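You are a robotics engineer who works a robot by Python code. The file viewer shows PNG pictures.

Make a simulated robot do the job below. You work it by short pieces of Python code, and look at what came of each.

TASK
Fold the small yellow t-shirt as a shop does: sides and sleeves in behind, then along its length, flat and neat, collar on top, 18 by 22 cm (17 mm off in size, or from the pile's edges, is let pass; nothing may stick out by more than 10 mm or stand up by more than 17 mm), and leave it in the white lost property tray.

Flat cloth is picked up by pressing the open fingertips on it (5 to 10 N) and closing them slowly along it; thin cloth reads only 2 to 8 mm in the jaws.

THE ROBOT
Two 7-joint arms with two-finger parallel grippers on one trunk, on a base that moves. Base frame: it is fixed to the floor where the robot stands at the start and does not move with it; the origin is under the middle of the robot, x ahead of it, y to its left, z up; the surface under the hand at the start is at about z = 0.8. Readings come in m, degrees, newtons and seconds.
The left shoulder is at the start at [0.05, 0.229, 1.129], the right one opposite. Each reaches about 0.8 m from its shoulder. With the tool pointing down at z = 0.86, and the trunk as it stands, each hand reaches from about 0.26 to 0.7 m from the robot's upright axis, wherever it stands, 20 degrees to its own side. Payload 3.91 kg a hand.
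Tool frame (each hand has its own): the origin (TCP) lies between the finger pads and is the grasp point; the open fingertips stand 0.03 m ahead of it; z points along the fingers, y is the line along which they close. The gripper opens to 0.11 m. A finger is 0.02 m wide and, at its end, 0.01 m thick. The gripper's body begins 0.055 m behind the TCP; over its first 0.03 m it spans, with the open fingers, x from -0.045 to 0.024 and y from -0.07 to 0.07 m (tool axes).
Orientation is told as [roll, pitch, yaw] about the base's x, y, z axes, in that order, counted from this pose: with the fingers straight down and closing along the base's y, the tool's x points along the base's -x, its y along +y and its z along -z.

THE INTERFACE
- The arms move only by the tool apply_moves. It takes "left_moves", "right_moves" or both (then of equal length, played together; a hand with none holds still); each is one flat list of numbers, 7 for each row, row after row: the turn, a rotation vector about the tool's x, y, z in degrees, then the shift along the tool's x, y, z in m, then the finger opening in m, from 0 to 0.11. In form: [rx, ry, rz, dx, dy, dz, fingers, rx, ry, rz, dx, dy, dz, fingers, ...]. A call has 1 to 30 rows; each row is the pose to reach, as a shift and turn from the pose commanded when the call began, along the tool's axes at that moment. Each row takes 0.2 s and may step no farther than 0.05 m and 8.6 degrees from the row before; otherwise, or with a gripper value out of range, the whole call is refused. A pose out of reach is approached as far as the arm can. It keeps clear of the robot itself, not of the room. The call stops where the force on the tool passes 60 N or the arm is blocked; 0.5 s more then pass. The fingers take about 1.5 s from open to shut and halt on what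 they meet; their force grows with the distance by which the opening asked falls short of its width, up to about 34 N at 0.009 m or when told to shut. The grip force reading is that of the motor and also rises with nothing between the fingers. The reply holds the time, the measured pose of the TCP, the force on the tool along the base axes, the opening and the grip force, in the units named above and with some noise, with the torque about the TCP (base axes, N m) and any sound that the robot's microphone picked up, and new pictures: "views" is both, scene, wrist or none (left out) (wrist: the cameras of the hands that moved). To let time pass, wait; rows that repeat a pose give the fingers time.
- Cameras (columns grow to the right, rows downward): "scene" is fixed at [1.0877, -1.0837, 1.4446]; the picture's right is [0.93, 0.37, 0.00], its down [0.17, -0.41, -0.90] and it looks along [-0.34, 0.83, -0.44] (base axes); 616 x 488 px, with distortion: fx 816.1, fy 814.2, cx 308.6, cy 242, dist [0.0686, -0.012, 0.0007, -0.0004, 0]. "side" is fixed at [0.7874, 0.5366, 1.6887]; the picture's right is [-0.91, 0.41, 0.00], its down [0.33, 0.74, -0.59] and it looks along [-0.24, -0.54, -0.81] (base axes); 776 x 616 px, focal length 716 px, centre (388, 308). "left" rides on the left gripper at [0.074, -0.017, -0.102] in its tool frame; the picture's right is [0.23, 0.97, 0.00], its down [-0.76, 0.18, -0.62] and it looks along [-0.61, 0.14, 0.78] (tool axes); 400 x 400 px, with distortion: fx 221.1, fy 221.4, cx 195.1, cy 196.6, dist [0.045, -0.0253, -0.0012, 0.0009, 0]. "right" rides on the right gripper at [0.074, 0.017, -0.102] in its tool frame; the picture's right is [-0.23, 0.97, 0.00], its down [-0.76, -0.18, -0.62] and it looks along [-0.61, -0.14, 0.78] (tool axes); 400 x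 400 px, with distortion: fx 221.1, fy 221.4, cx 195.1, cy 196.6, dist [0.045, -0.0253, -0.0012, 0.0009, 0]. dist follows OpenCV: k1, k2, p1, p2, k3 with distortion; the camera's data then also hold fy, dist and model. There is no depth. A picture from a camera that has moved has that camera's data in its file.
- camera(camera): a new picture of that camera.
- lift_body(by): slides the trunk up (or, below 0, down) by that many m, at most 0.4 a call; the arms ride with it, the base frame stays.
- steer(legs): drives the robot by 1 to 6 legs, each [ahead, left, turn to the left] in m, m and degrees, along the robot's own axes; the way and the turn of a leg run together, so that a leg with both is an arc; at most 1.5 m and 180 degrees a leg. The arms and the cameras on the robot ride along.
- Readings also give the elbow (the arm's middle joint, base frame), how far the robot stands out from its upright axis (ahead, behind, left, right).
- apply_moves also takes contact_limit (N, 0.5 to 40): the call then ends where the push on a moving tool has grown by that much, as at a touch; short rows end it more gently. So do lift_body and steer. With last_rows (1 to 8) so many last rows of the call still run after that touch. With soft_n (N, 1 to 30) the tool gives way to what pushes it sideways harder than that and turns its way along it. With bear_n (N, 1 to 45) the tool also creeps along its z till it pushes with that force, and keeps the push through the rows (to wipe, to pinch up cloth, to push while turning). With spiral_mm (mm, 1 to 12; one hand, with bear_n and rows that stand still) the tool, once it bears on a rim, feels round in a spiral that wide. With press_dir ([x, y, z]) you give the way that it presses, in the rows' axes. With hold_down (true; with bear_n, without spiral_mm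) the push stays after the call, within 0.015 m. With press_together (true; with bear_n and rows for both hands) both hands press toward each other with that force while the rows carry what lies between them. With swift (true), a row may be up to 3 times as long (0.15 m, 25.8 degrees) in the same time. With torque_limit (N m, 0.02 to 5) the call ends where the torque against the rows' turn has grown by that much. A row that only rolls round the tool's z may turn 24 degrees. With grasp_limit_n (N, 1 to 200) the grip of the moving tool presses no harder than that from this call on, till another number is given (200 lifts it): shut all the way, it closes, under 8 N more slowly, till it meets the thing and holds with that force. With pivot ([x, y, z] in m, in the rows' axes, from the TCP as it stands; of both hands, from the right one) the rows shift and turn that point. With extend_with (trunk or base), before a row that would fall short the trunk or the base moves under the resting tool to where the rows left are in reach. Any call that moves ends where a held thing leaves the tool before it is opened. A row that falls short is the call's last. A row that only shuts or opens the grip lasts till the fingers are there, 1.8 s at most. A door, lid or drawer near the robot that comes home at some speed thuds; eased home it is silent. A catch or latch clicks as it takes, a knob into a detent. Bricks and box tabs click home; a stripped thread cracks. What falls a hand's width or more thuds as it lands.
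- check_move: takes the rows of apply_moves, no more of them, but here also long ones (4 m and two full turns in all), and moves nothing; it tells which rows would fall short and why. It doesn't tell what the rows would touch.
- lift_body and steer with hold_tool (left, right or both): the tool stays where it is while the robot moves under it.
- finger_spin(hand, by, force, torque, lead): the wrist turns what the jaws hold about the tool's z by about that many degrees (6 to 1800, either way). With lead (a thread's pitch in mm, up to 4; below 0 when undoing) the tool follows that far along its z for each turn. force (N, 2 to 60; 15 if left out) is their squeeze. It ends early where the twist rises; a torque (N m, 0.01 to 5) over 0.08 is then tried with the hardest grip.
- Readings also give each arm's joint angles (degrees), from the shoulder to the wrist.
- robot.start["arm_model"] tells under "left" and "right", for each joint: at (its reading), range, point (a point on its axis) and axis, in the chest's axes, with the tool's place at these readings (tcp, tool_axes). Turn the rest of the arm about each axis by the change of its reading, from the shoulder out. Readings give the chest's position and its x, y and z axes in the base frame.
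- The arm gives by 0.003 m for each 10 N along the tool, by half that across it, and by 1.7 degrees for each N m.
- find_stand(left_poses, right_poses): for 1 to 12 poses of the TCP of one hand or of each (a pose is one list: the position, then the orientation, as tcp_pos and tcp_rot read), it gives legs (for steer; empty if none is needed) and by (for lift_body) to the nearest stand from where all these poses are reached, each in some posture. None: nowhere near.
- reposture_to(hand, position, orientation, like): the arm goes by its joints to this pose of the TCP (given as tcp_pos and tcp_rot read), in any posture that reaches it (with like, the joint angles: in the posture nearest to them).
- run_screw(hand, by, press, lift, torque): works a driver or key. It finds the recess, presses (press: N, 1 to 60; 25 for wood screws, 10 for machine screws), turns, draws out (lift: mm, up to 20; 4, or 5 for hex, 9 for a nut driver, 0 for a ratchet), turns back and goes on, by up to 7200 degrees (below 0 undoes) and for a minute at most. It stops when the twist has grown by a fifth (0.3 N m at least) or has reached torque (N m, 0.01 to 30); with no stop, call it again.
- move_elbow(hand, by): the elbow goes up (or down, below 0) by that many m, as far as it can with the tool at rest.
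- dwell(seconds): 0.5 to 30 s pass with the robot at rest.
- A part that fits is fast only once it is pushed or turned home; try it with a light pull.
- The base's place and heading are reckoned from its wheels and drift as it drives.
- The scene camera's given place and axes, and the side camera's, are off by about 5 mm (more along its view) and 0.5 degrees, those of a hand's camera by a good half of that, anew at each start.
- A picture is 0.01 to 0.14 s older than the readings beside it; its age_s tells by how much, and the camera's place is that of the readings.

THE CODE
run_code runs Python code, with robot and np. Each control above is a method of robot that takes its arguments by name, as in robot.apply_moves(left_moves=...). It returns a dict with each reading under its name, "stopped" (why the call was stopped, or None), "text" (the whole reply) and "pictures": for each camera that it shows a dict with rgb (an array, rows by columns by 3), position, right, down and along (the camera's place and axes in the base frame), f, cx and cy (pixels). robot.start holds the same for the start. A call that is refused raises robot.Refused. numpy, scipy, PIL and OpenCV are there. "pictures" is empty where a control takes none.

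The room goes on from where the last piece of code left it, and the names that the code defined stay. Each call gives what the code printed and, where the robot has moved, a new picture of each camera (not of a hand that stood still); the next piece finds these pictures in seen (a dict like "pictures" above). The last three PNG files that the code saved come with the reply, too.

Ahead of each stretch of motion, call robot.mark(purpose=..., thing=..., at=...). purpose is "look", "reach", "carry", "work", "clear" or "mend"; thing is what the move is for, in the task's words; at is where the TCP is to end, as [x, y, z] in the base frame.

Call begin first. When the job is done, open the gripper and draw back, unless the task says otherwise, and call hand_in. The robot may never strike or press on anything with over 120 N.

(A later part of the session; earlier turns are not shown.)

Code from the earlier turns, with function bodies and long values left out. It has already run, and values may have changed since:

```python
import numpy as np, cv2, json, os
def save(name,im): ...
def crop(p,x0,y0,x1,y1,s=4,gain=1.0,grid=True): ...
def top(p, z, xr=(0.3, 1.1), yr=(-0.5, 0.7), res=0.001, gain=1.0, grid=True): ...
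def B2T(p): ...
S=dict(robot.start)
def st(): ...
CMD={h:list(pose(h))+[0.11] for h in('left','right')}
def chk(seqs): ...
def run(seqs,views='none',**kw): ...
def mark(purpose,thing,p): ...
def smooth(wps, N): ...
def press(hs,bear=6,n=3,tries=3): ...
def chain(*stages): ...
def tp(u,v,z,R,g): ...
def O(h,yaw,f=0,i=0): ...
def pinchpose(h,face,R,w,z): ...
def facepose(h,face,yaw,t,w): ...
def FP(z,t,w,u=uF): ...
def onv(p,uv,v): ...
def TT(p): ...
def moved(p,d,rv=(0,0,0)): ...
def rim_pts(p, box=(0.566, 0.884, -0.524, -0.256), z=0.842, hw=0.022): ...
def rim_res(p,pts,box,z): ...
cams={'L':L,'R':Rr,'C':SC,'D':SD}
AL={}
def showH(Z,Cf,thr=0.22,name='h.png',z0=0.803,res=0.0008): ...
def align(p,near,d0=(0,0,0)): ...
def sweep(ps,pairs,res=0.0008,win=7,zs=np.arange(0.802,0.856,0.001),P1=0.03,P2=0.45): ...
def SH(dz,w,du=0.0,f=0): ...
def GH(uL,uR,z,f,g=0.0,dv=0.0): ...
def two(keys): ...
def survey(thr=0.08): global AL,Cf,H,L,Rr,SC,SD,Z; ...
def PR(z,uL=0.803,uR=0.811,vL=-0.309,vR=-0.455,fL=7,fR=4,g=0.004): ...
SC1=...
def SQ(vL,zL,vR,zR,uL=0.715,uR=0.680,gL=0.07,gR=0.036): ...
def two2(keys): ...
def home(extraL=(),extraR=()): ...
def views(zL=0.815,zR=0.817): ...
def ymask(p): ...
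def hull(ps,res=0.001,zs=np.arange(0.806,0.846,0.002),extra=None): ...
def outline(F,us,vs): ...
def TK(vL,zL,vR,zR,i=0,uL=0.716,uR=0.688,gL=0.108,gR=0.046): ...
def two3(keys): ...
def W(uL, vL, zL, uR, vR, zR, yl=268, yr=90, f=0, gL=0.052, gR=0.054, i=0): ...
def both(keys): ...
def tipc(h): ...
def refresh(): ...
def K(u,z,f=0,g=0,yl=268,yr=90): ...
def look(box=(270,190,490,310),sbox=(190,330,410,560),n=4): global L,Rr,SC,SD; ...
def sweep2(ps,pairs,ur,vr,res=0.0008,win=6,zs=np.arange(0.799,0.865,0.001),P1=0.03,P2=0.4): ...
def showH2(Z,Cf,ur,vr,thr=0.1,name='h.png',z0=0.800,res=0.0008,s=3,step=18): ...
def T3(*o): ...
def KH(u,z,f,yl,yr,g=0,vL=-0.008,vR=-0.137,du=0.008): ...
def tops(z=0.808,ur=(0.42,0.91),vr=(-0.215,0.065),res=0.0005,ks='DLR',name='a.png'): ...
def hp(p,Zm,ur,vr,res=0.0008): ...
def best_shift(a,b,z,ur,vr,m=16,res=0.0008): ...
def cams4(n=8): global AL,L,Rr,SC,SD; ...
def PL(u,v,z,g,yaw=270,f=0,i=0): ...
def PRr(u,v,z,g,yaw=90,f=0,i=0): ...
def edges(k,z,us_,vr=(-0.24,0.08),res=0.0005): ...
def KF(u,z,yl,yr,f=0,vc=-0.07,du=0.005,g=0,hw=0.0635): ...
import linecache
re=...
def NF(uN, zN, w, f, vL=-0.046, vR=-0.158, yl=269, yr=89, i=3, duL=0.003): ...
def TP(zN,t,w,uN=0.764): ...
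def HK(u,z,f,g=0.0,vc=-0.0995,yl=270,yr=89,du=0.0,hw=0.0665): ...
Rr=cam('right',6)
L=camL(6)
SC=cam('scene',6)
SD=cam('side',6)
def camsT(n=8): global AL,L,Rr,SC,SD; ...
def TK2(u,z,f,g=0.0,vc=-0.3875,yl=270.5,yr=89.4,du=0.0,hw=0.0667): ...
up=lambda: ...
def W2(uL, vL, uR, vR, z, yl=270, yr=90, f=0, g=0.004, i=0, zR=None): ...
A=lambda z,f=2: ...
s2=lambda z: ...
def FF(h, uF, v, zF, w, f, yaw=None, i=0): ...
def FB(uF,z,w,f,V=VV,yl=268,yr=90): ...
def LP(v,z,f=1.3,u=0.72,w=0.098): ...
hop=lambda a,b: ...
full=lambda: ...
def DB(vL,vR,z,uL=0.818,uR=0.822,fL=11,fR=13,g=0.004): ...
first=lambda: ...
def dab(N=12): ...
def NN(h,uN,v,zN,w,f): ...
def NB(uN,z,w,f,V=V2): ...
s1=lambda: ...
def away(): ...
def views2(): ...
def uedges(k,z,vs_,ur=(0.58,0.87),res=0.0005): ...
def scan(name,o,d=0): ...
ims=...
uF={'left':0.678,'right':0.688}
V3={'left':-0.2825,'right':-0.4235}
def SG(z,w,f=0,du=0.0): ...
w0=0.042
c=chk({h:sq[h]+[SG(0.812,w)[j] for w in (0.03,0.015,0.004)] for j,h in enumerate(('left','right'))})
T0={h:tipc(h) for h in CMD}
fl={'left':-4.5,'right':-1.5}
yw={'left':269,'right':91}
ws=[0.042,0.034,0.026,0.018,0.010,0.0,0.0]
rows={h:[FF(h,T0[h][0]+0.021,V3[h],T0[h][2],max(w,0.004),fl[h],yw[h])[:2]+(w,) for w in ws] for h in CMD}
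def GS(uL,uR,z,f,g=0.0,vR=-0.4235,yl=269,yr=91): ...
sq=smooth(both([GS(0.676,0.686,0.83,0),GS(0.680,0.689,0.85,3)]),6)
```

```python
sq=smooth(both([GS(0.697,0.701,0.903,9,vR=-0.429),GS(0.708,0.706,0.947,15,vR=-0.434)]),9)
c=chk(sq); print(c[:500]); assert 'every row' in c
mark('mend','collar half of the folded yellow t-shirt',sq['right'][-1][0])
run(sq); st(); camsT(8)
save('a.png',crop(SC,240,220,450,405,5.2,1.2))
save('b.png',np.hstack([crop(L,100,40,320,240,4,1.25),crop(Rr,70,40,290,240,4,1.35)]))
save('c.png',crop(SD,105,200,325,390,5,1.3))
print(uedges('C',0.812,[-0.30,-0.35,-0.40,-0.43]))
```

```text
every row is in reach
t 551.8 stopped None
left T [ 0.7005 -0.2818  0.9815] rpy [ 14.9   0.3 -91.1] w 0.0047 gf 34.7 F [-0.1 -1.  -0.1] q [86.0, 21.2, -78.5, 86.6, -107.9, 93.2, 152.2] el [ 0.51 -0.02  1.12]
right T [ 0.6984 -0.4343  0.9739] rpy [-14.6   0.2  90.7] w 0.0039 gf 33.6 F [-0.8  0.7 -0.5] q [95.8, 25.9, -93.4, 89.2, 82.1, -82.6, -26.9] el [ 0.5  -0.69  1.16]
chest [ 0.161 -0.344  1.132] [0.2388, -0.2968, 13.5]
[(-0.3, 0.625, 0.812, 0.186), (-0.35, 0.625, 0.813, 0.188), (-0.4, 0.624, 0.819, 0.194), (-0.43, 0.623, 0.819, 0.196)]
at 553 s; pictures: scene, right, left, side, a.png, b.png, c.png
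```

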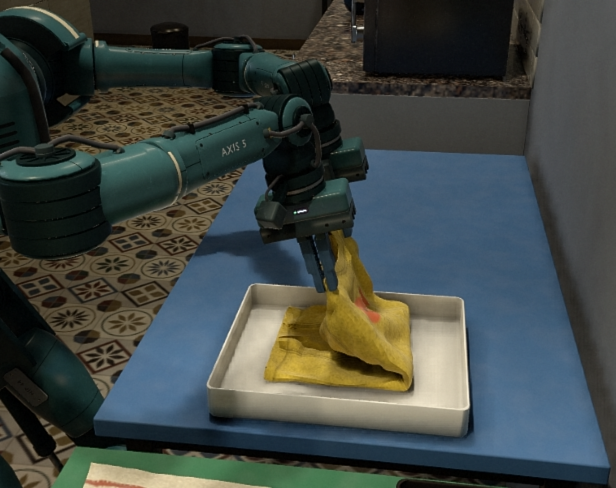

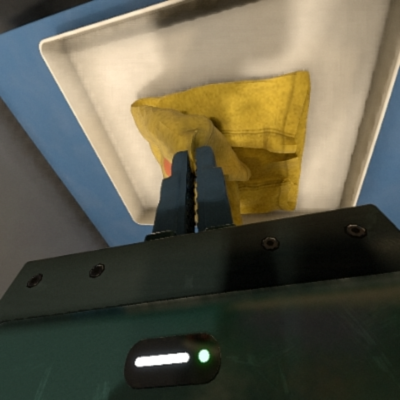

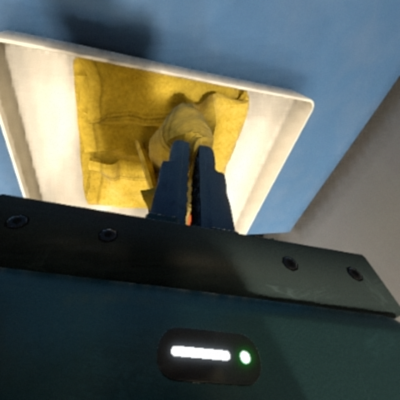

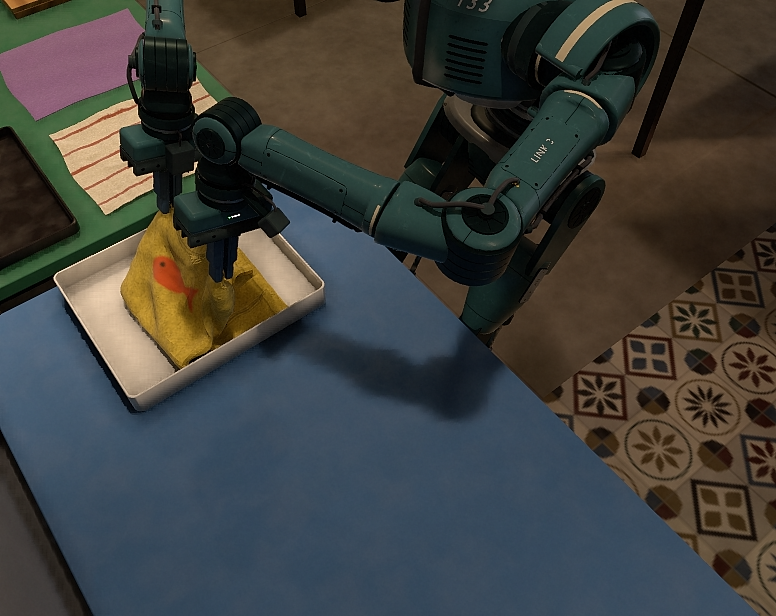

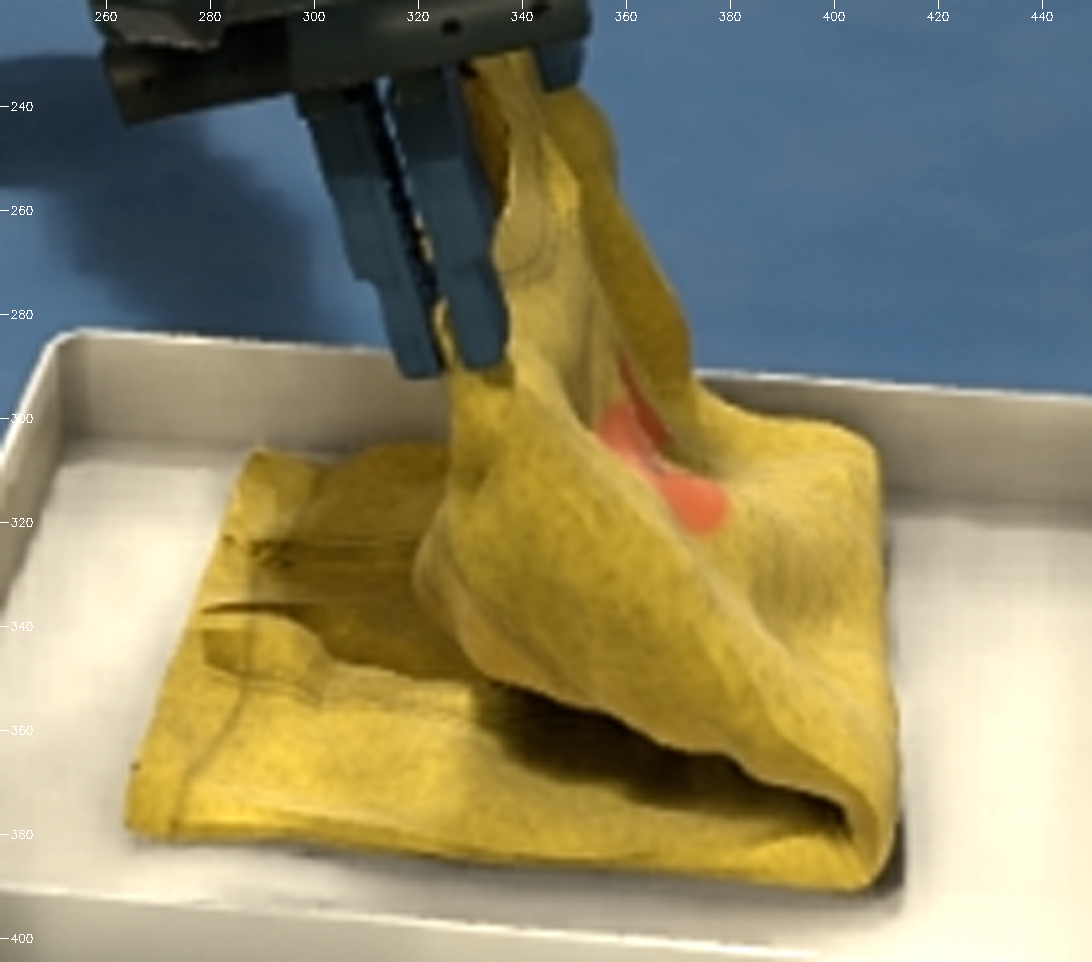

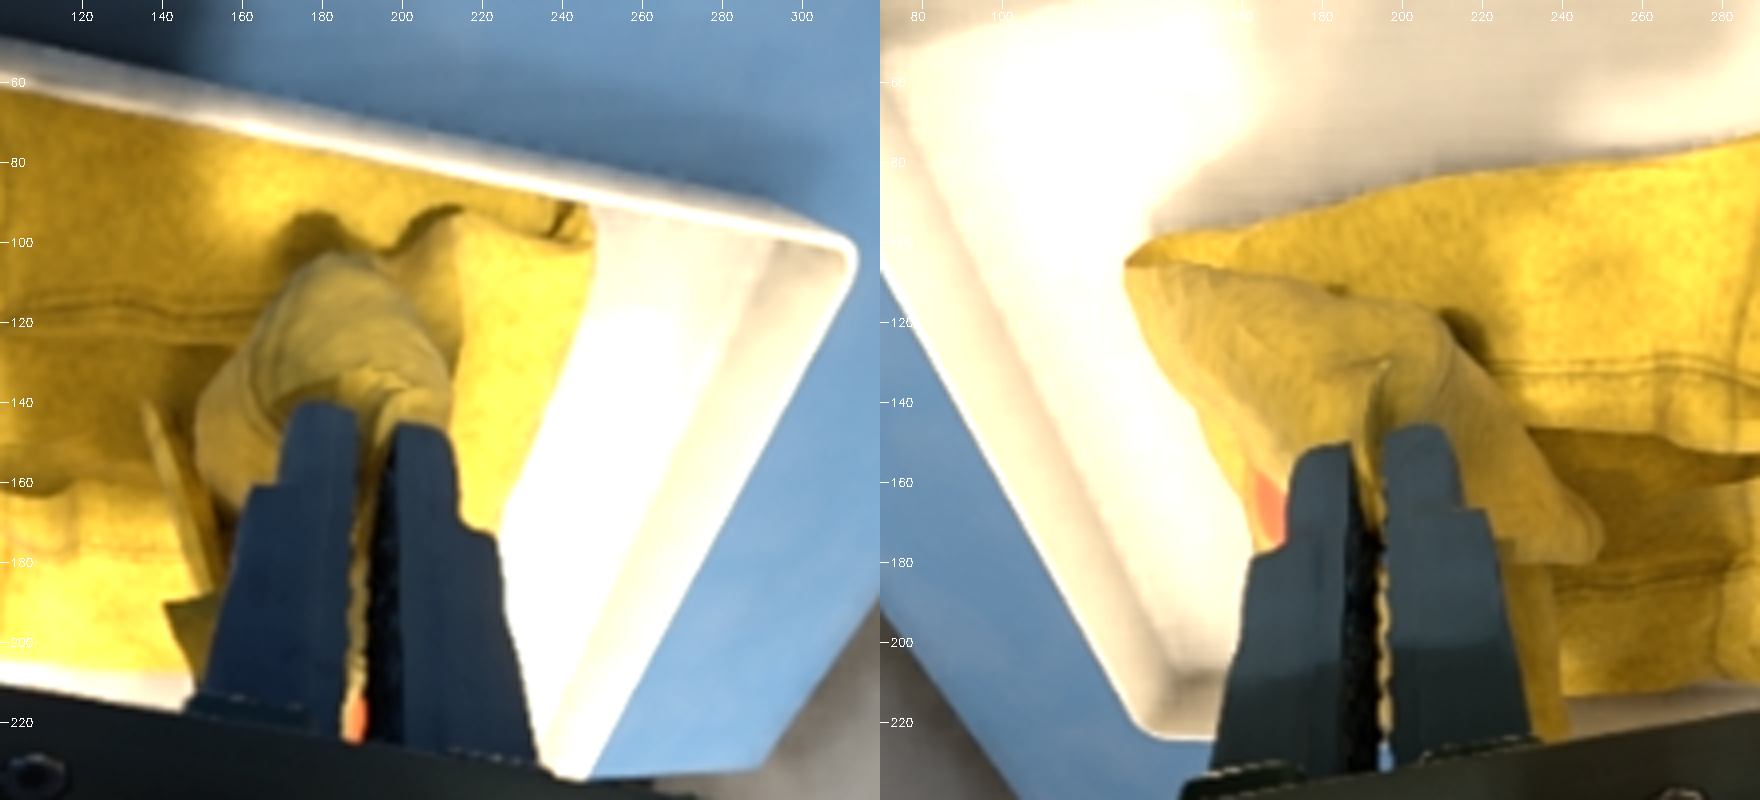

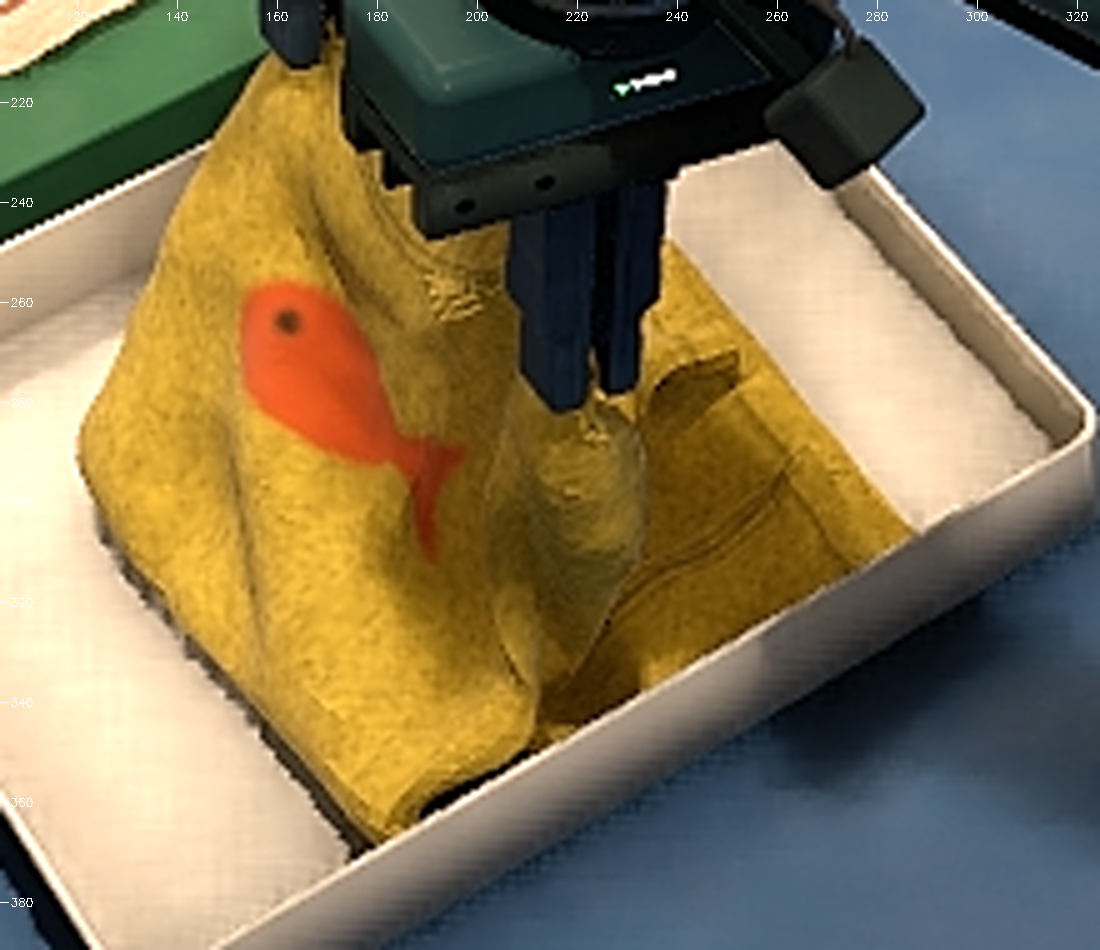

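```python
sq=smooth(both([GS(0.680,0.677,0.918,17,vR=-0.435),GS(0.659,0.655,0.878,18,vR=-0.436,yl=268),GS(0.649,0.645,0.838,18,vR=-0.436,yl=268)]),13)
c=chk(sq); print(c[:500]); assert 'every row' in c
mark('mend','collar half of the folded yellow t-shirt',sq['right'][-1][0])
run(sq); st(); camsT(8)
save('a.png',crop(SC,230,270,440,410,5.2,1.15))
save('b.png',np.hstack([crop(L,110,50,350,240,3.6,1.2),crop(Rr,40,50,280,240,3.6,1.25)]))
save('c.png',crop(SD,105,200,325,390,5,1.3))
for k in 'CD': print(uedges(k,0.812,[-0.29,-0.32,-0.35,-0.40,-0.43]))
print([(e[0],e[2]) for e in edges('R',0.808,np.arange(0.64,0.81,0.02),(-0.50,-0.40)) if e])
```

```text
every row is in reach
t 555.4 stopped None
left T [ 0.6402 -0.2816  0.873 ] rpy [ 17.8   0.7 -91.8] w 0.0047 gf 34.4 F [-0.2 -1.   0.3] q [74.3, 26.5, -85.9, 102.3, -121.7, 85.8, 164.3] el [0.49 0.   1.06]
right T [ 0.6365 -0.4364  0.8647] rpy [-17.8   0.1  91. ] w 0.0039 gf 33.7 F [-0.6  0.6 -0.3] q [85.8, 30.6, -101.3, 105.1, 65.0, -74.0, -11.3] el [ 0.49 -0.72  1.11]
chest [ 0.161 -0.344  1.134] [0.2388, -0.2968, 13.5]
[(-0.29, 0.621, 0.809, 0.188), (-0.32, 0.629, 0.811, 0.182), (-0.35, 0.638, 0.813, 0.175), (-0.4, 0.634, 0.815, 0.18), (-0.43, 0.623, 0.816, 0.192)]
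[(-0.29, 0.626, 0.81, 0.184), (-0.32, 0.58, 0.813, 0.233), (-0.35, 0.626, 0.813, 0.187), (-0.4, 0.632, 0.816, 0.184), (-0.43, 0.626, 0.816, 0.19)]
[(0.64, -0.447), (0.66, -0.452), (0.68, -0.458), (0.7, -0.462), (0.72, -0.461), (0.74, -0.458), (0.76, -0.452), (0.78, -0.448), (0.8, -0.449)]
at 556 s; pictures: scene, right, left, side, a.png, b.png, c.png
```

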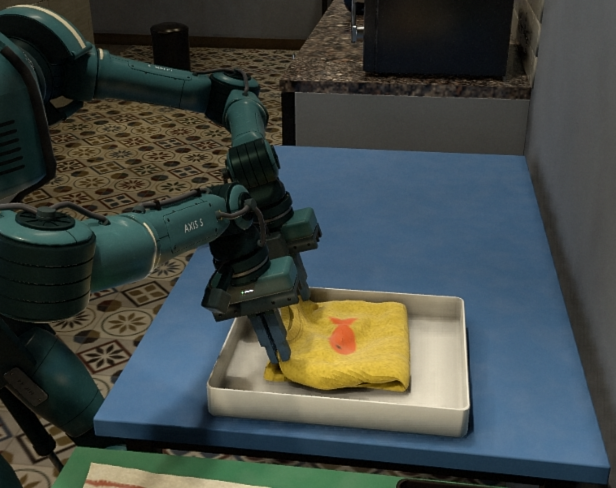

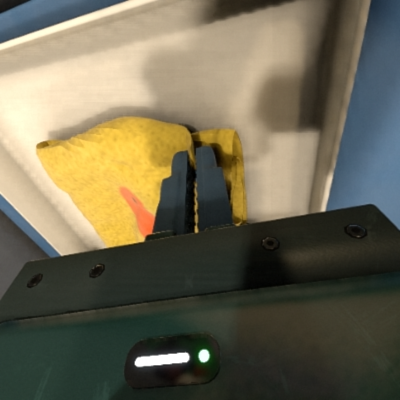

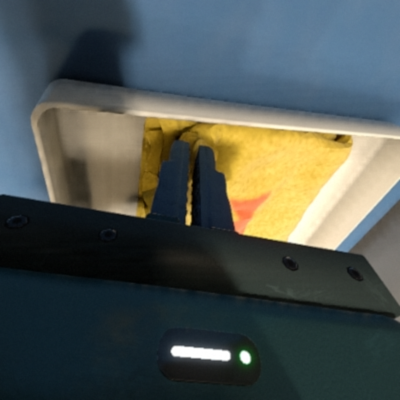

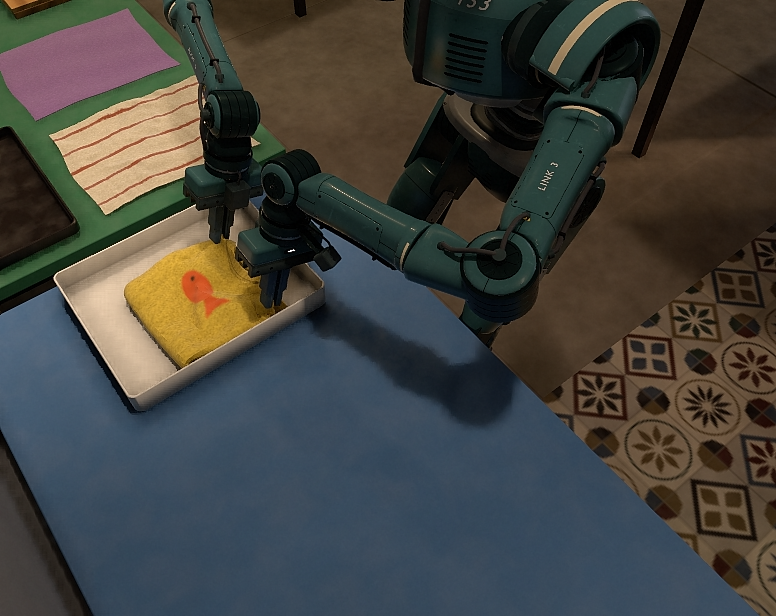

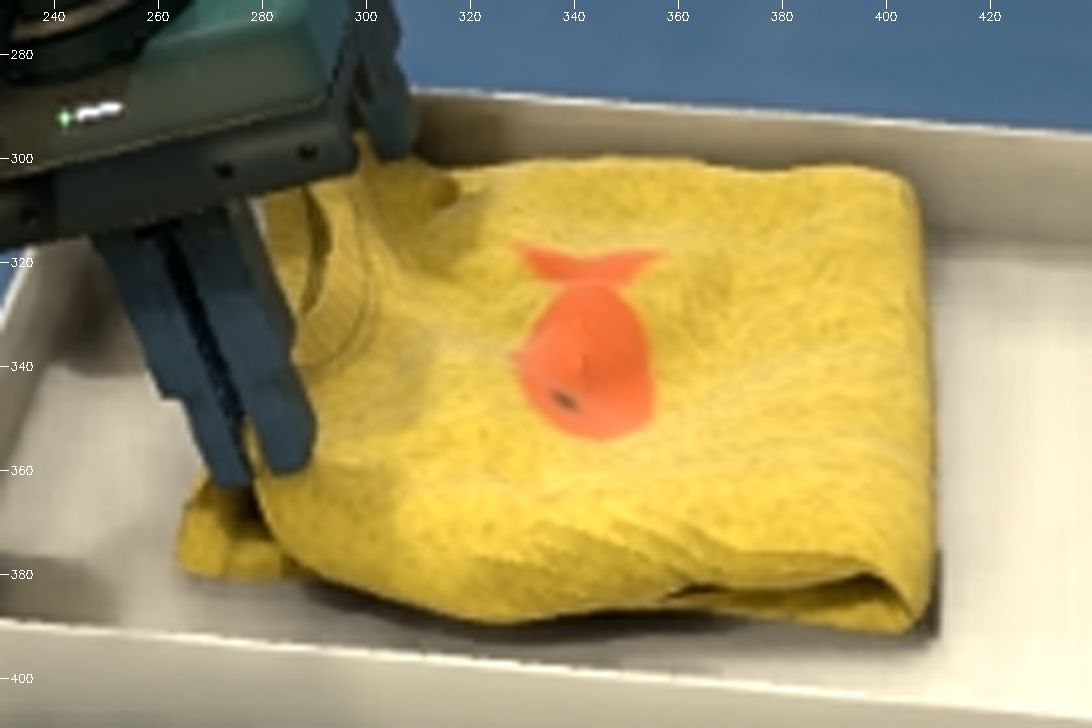

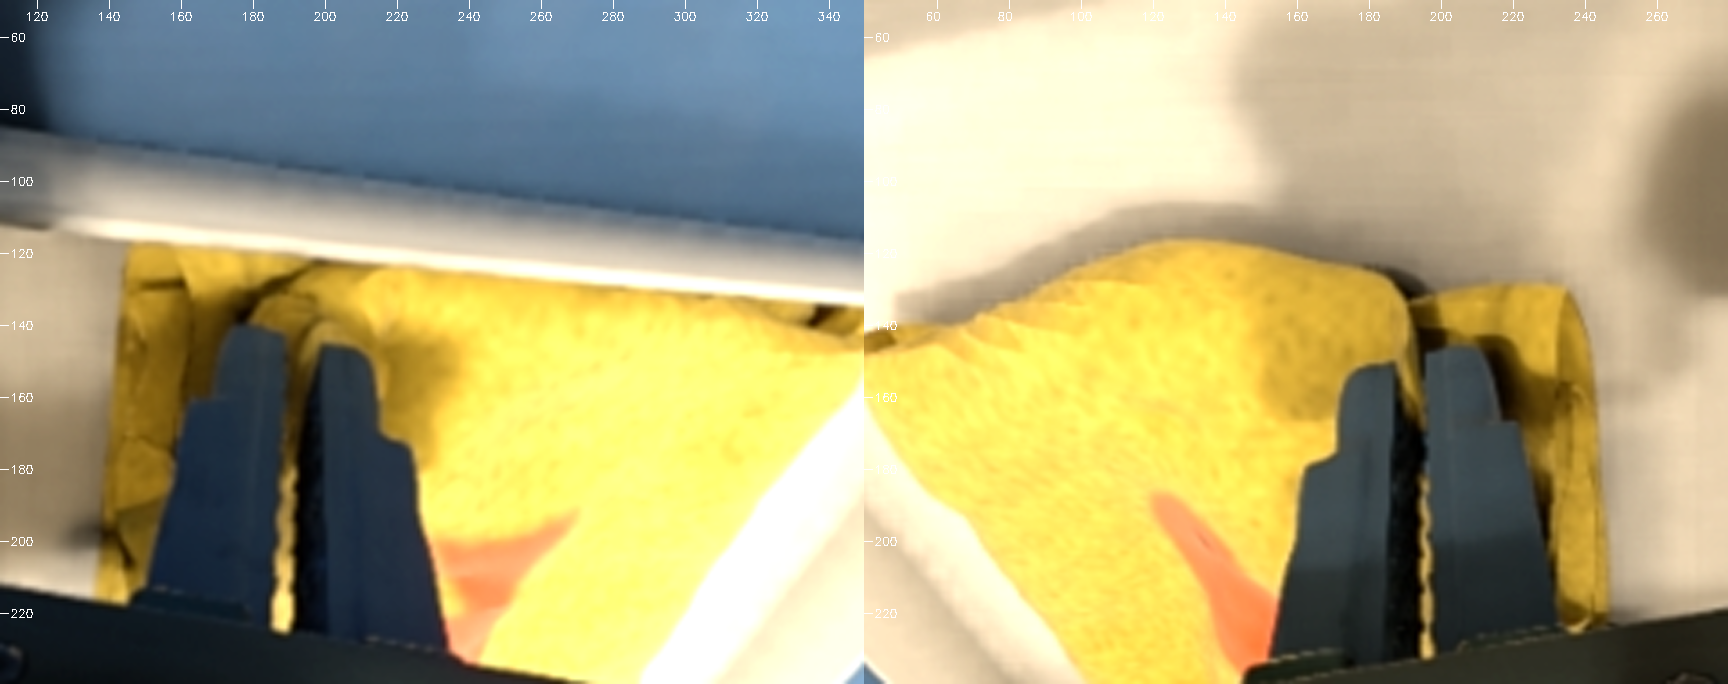

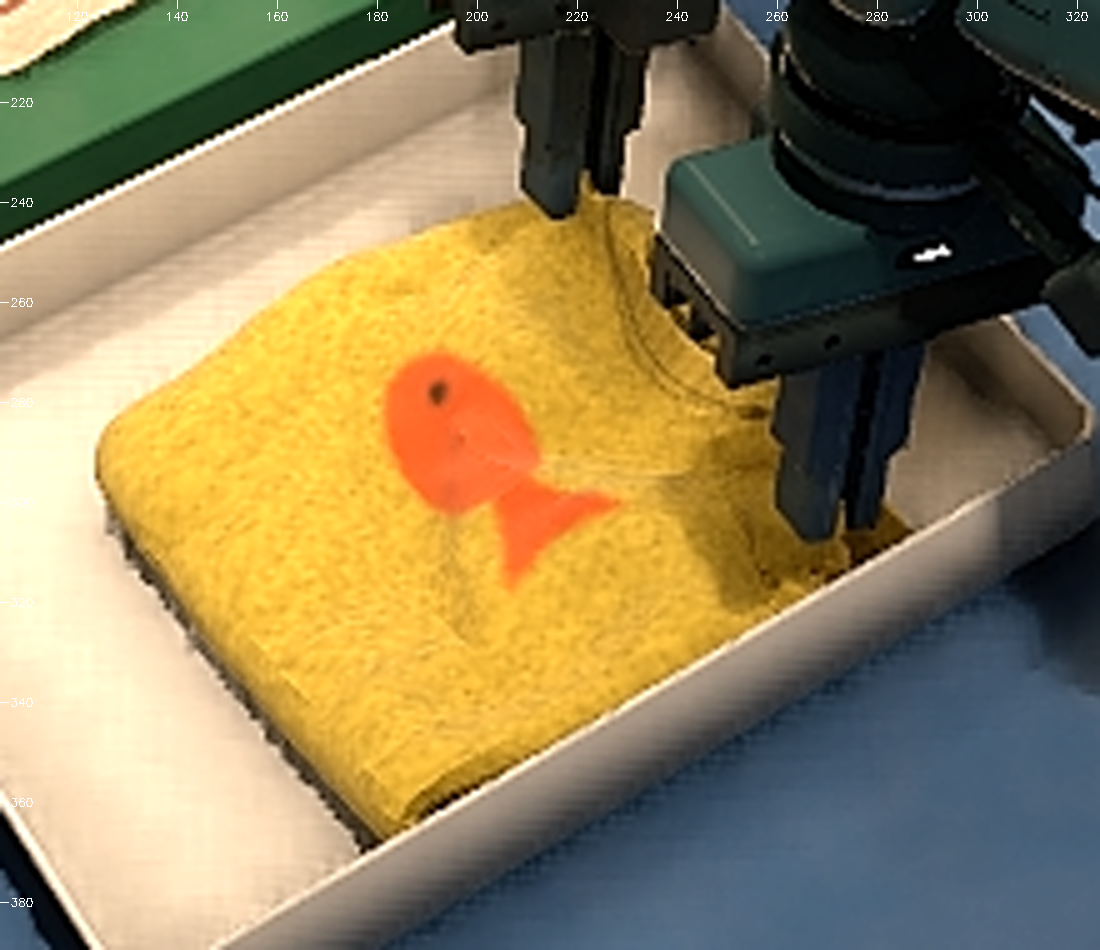

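```python
camsT(12)
UR=(0.60,0.835); VR=(-0.48,-0.245)
Z,Cf=sweep(AL,[('L','D'),('R','C'),('R','D'),('C','D'),('L','C')],zs=np.arange(0.802,0.862,0.001)); H=showH(Z,Cf,0.06)
tops(0.822,(0.60,0.835),(-0.48,-0.245),0.0004,'DCR','a.png')
print(AL['R']['position'])
for k,z in (('R',0.812),('R',0.82),('C',0.812),('C',0.816),('D',0.815),('D',0.822)): print(k,z,[(e[0],e[2]) for e in edges(k,z,np.arange(0.66,0.81,0.02),(-0.50,-0.40)) if e])
```

```text
[ 0.58977338 -0.51041416  0.9564    ]
R 0.812 [(0.66, -0.454), (0.68, -0.46), (0.7, -0.464), (0.72, -0.462), (0.74, -0.458), (0.76, -0.453), (0.78, -0.449), (0.8, -0.449)]
R 0.82 [(0.66, -0.458), (0.68, -0.464), (0.7, -0.467), (0.72, -0.463), (0.74, -0.459), (0.76, -0.454), (0.78, -0.453), (0.8, -0.451)]
C 0.812 [(0.66, -0.456), (0.68, -0.463), (0.7, -0.469), (0.72, -0.466), (0.74, -0.461), (0.76, -0.458), (0.78, -0.455), (0.8, -0.457)]
C 0.816 [(0.66, -0.46), (0.68, -0.468), (0.7, -0.474), (0.72, -0.471), (0.74, -0.466), (0.76, -0.463), (0.78, -0.461), (0.8, -0.462)]
D 0.815 [(0.66, -0.466), (0.68, -0.473), (0.7, -0.475), (0.72, -0.478), (0.74, -0.475), (0.76, -0.469), (0.78, -0.466), (0.8, -0.462)]
D 0.822 [(0.66, -0.46), (0.68, -0.465), (0.7, -0.469), (0.72, -0.472), (0.74, -0.469), (0.76, -0.464), (0.78, -0.459), (0.8, -0.456)]
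at 556 s; pictures: h.png, a.png
```

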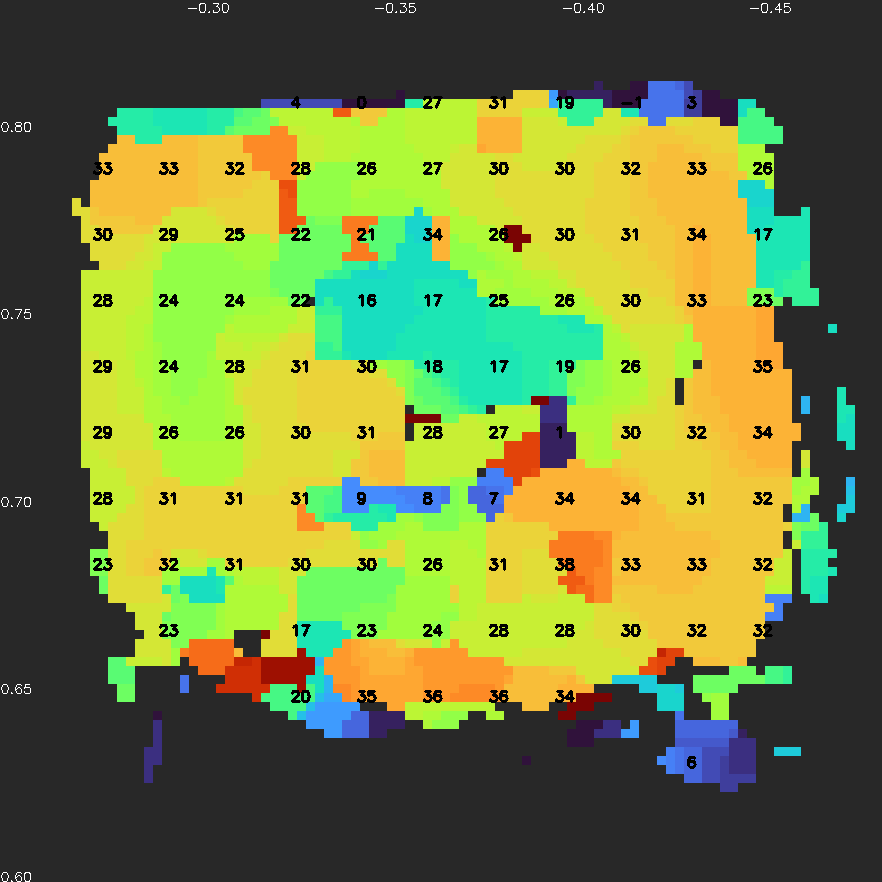

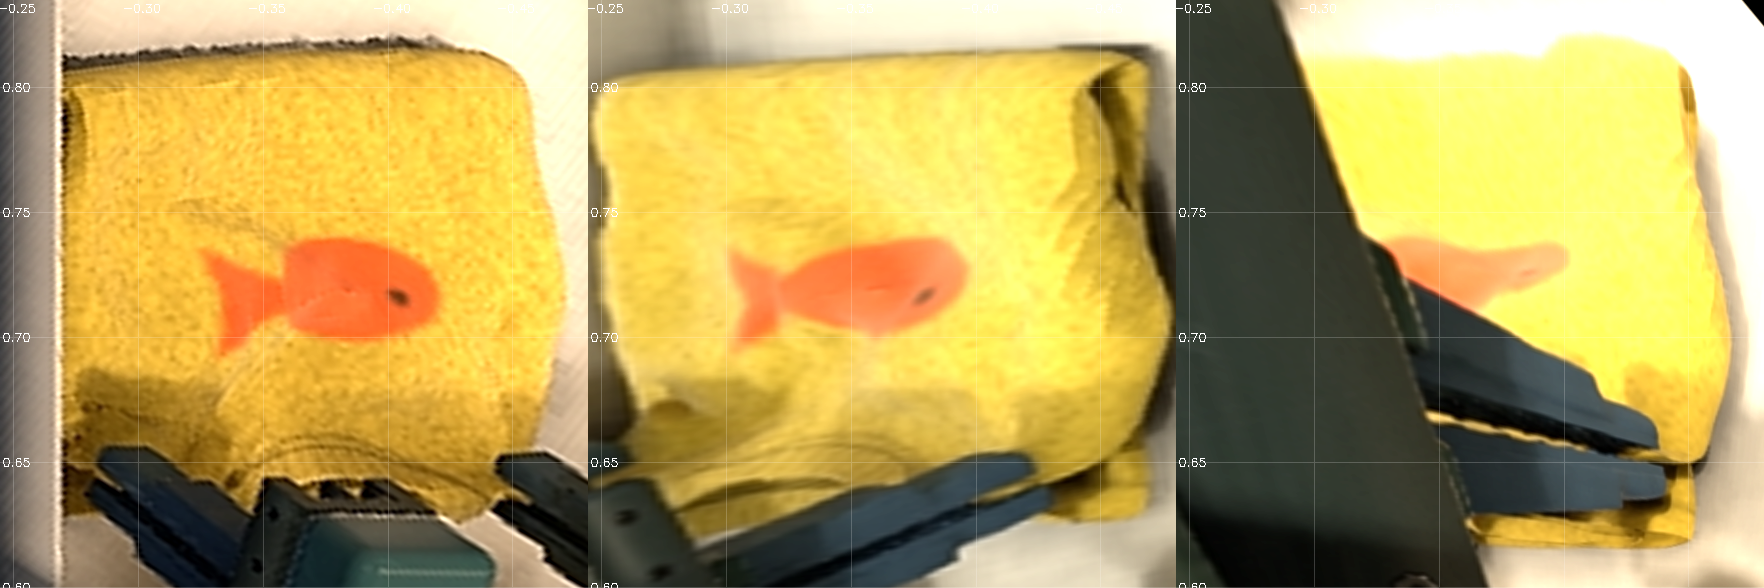

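```python
def GI(uL,uR,z,vL,vR,f,i,g=0.0,yl=268,yr=91): return tp(uL,vL,z+0.0075,O('left',yl,f,i),g),tp(uR,vR,z,O('right',yr,f,i),g)
upk=[GI(0.668,0.660,0.88,-0.288,-0.420,17,3),GI(0.695,0.686,0.918,-0.298,-0.400,16,7),GI(0.720,0.711,0.942,-0.305,-0.385,15,10)]
dnk=[GI(0.693,0.685,0.914,-0.305,-0.386,16,10),GI(0.672,0.662,0.885,-0.297,-0.402,17,7),GI(0.660,0.648,0.858,-0.289,-0.419,18,3),GI(0.655,0.643,0.836,-0.2825,-0.429,18,0)]
sq=chain(lambda:smooth(both(upk),12),lambda:smooth(both(dnk),15)); c=chk(sq); print(c[:900]); assert 'every row' in c
mark('mend','collar half of the folded yellow t-shirt, tuck its flaps in',sq['right'][-1][0])
run(sq); st(); camsT(8)
def rep():
    save('a.png',crop(SC,230,270,440,410,5.2,1.15))
    save('b.png',np.hstack([crop(L,110,50,350,240,3.6,1.2),crop(Rr,40,50,280,240,3.6,1.25)]))
    save('c.png',crop(SD,105,200,325,390,5,1.3))
    for k in 'CD': print(uedges(k,0.812,[-0.29,-0.32,-0.35,-0.40,-0.43]))
    for k,z in (('R',0.815),('C',0.811)): print([(e[0],e[2]) for e in edges(k,z,np.arange(0.64,0.81,0.02),(-0.50,-0.40)) if e])
rep()
```

```text
every row is in reach
t 561.4 stopped None
left T [ 0.646  -0.2817  0.8703] rpy [ 17.7   0.6 -92.2] w 0.0047 gf 33.9 F [-0.4 -0.6  0.3] q [74.6, 26.2, -85.7, 101.0, -121.1, 85.3, 162.8] el [0.49 0.   1.05]
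right T [ 0.6336 -0.4292  0.8623] rpy [-18.    0.3  90.7] w 0.0039 gf 34.2 F [-0.9  0.1 -0.5] q [86.5, 29.4, -101.9, 105.3, 65.1, -74.3, -9.6] el [ 0.49 -0.71  1.11]
chest [ 0.161 -0.344  1.13 ] [0.2388, -0.2968, 13.5]
[(-0.29, 0.619, 0.811, 0.192), (-0.32, 0.629, 0.812, 0.183), (-0.35, 0.637, 0.815, 0.178), (-0.4, 0.633, 0.815, 0.182), (-0.43, 0.623, 0.816, 0.192)]
[(-0.29, 0.624, 0.813, 0.189), (-0.32, 0.58, 0.815, 0.235), (-0.35, 0.635, 0.816, 0.181), (-0.4, 0.645, 0.815, 0.17), (-0.43, 0.628, 0.815, 0.187)]
[(0.64, -0.449), (0.66, -0.45), (0.68, -0.455), (0.7, -0.458), (0.72, -0.46), (0.74, -0.457), (0.76, -0.454), (0.78, -0.451), (0.8, -0.451)]
[(0.64, -0.456), (0.66, -0.453), (0.68, -0.456), (0.7, -0.459), (0.72, -0.462), (0.74, -0.459), (0.76, -0.457), (0.78, -0.454), (0.8, -0.455)]
at 561 s; pictures: scene, right, left, side, a.png, b.png, c.png
```

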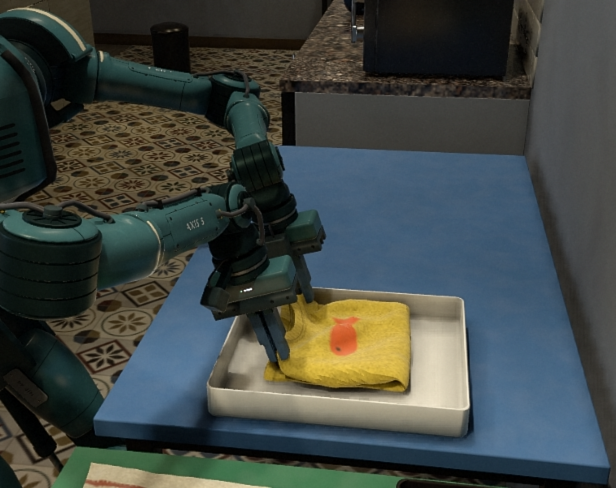

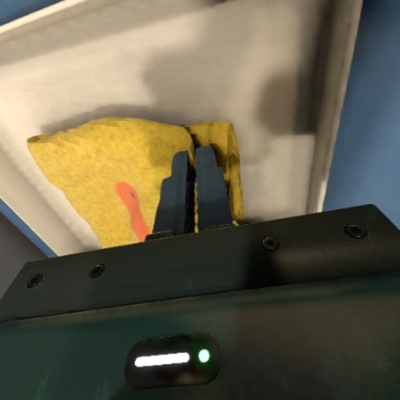

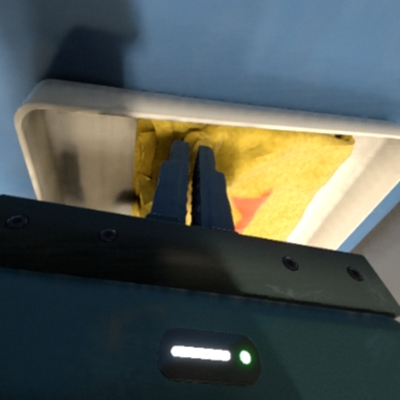

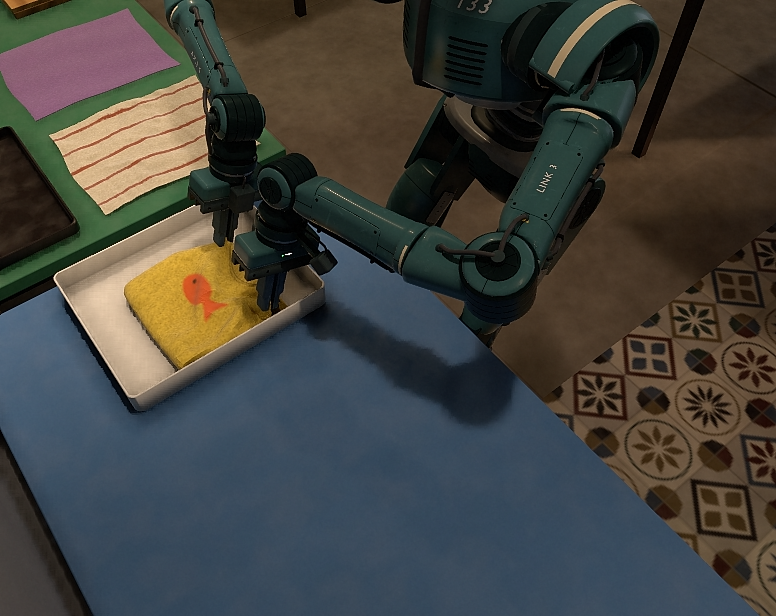

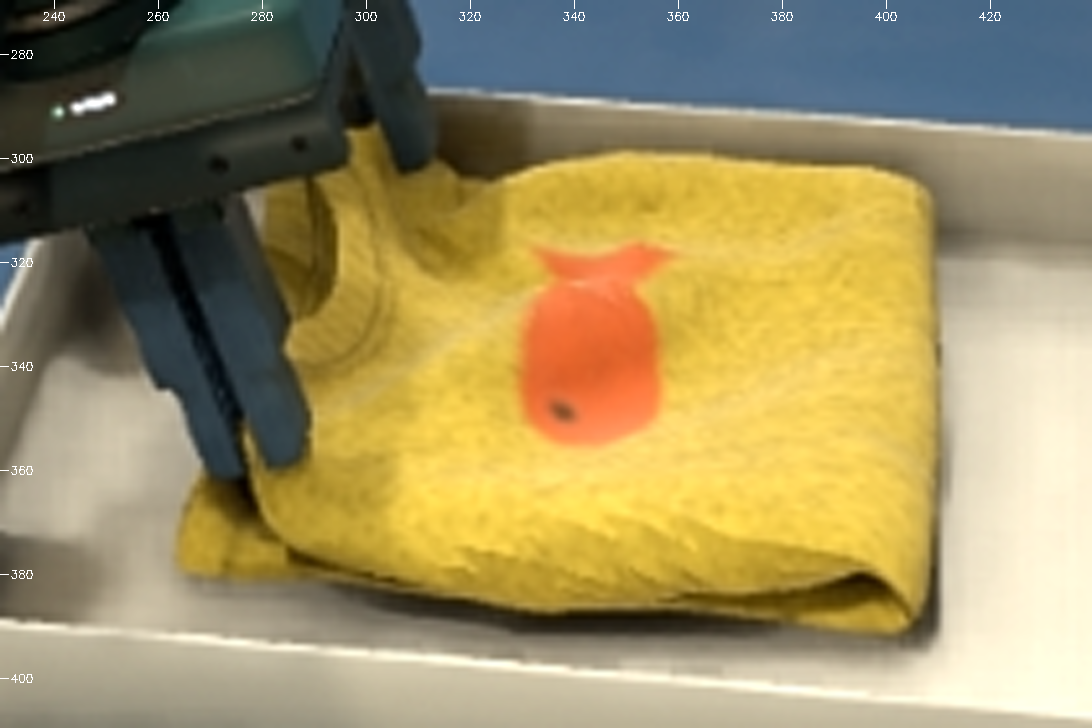

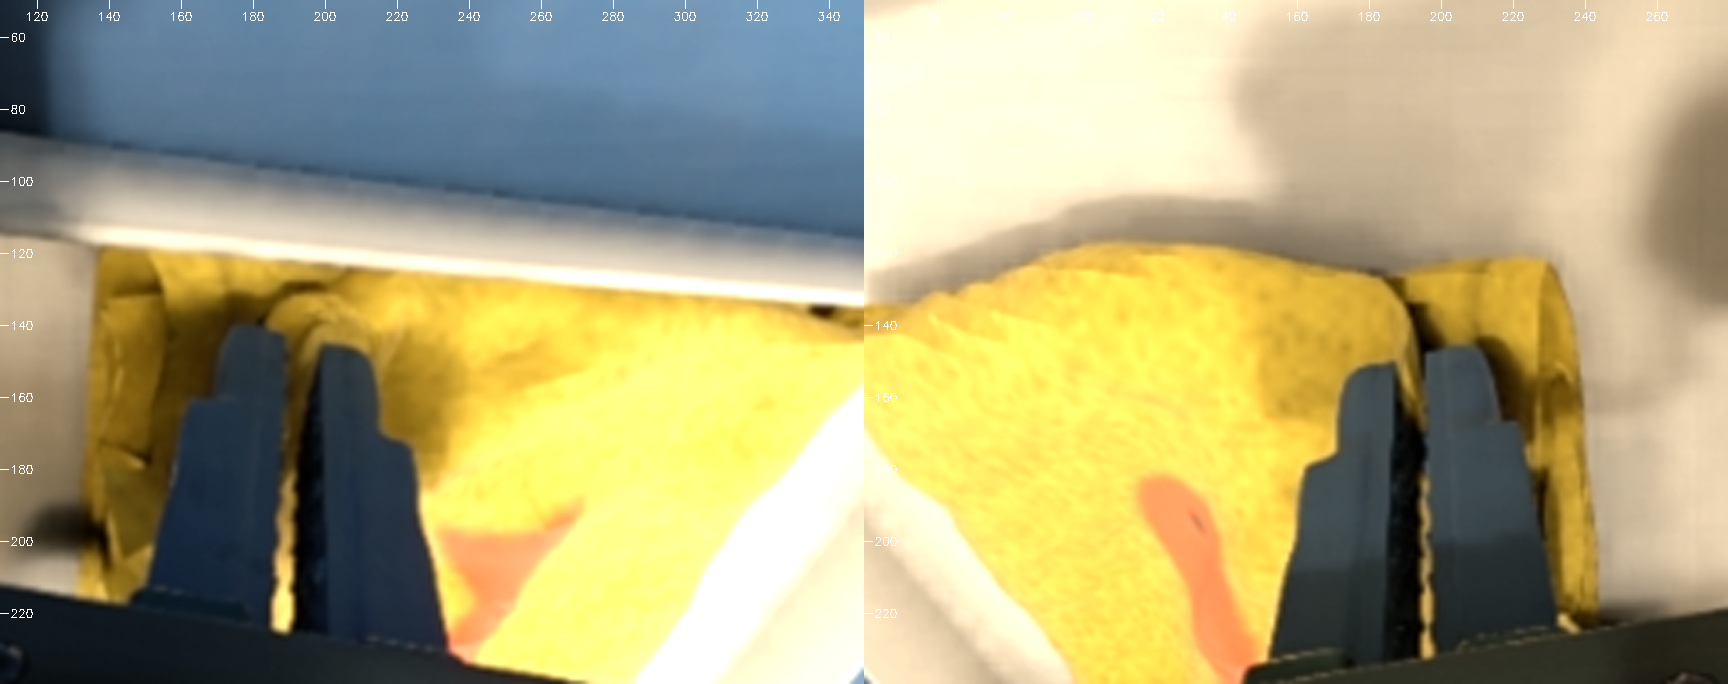

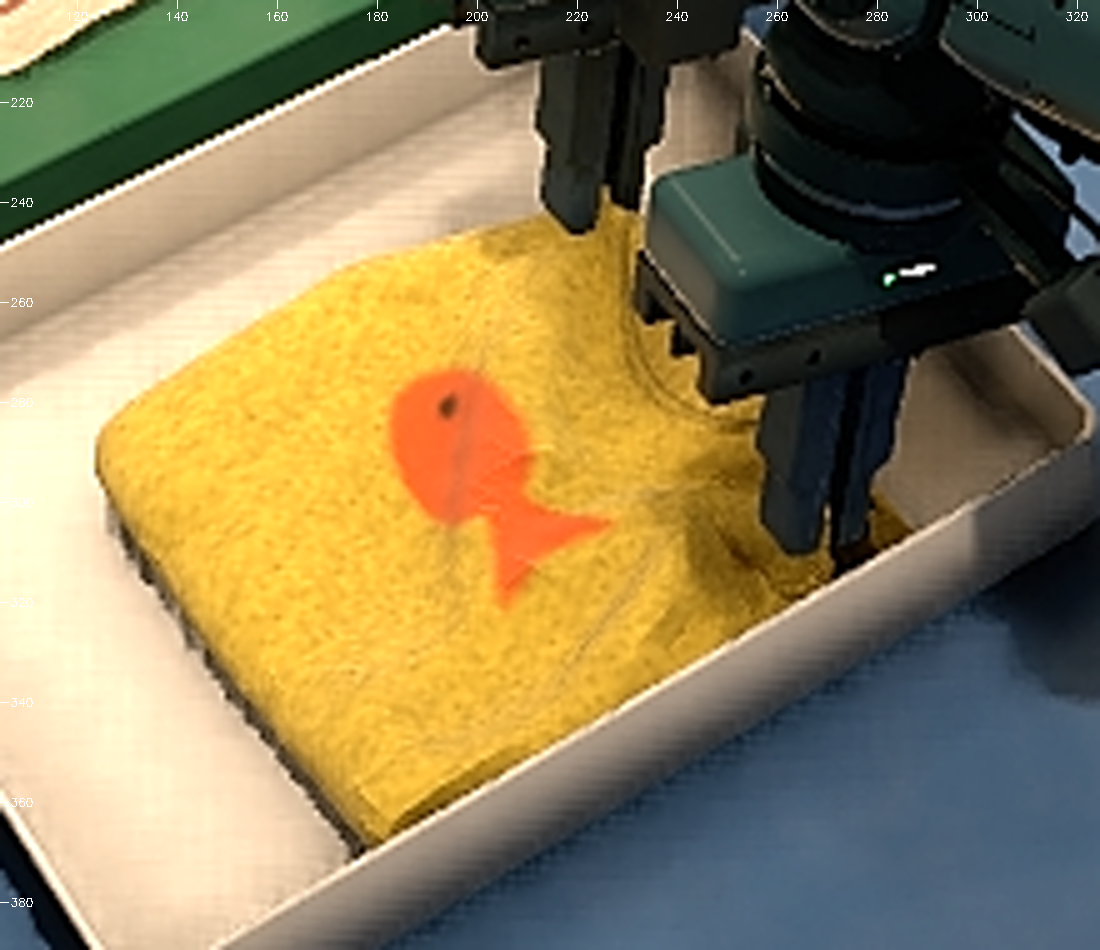

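```python
def GV(u,z,f,g=0.0,vL=-0.284,vR=-0.428,du=0.008,yl=269,yr=90.5): return GI(u+du/2,u-du/2,z,vL,vR,f,0,g,yl,yr)
sq=smooth(both([GV(0.668,0.888,18,du=0.011),GV(0.712,0.945,20),GV(0.772,0.981,24),GV(0.832,0.986,28,du=0.004)]),16)
c=chk(sq); print(c[:900]); assert 'every row' in c
mark('mend','collar half of the folded yellow t-shirt, hang its sleeves straight',sq['right'][-1][0])
run(sq); st(); camsT(8)
save('a.png',crop(SC,240,160,470,405,4.6,1.25))
save('b.png',np.hstack([crop(L,40,30,280,240,3.6,1.2),crop(Rr,110,30,350,240,3.6,1.25)]))
save('c.png',crop(SD,70,180,310,400,4.6,1.3))
```

```text
every row is in reach
t 565.2 stopped None
left T [ 0.8204 -0.2838  1.0182] rpy [ 27.8   0.6 -91. ] w 0.0047 gf 34.2 F [-0.4 -0.6 -0.1] q [90.3, 11.0, -78.7, 59.5, -116.2, 81.3, 137.0] el [ 0.52 -0.08  1.14]
right T [ 0.8166 -0.4282  1.0101] rpy [-28.1   0.2  90.3] w 0.0039 gf 34.1 F [-0.8 -0.1 -0.8] q [97.0, 15.4, -93.4, 63.7, 75.3, -73.1, -39.4] el [ 0.51 -0.64  1.17]
chest [ 0.161 -0.344  1.131] [0.2388, -0.2968, 13.5]
at 565 s; pictures: scene, right, left, side, a.png, b.png, c.png
```

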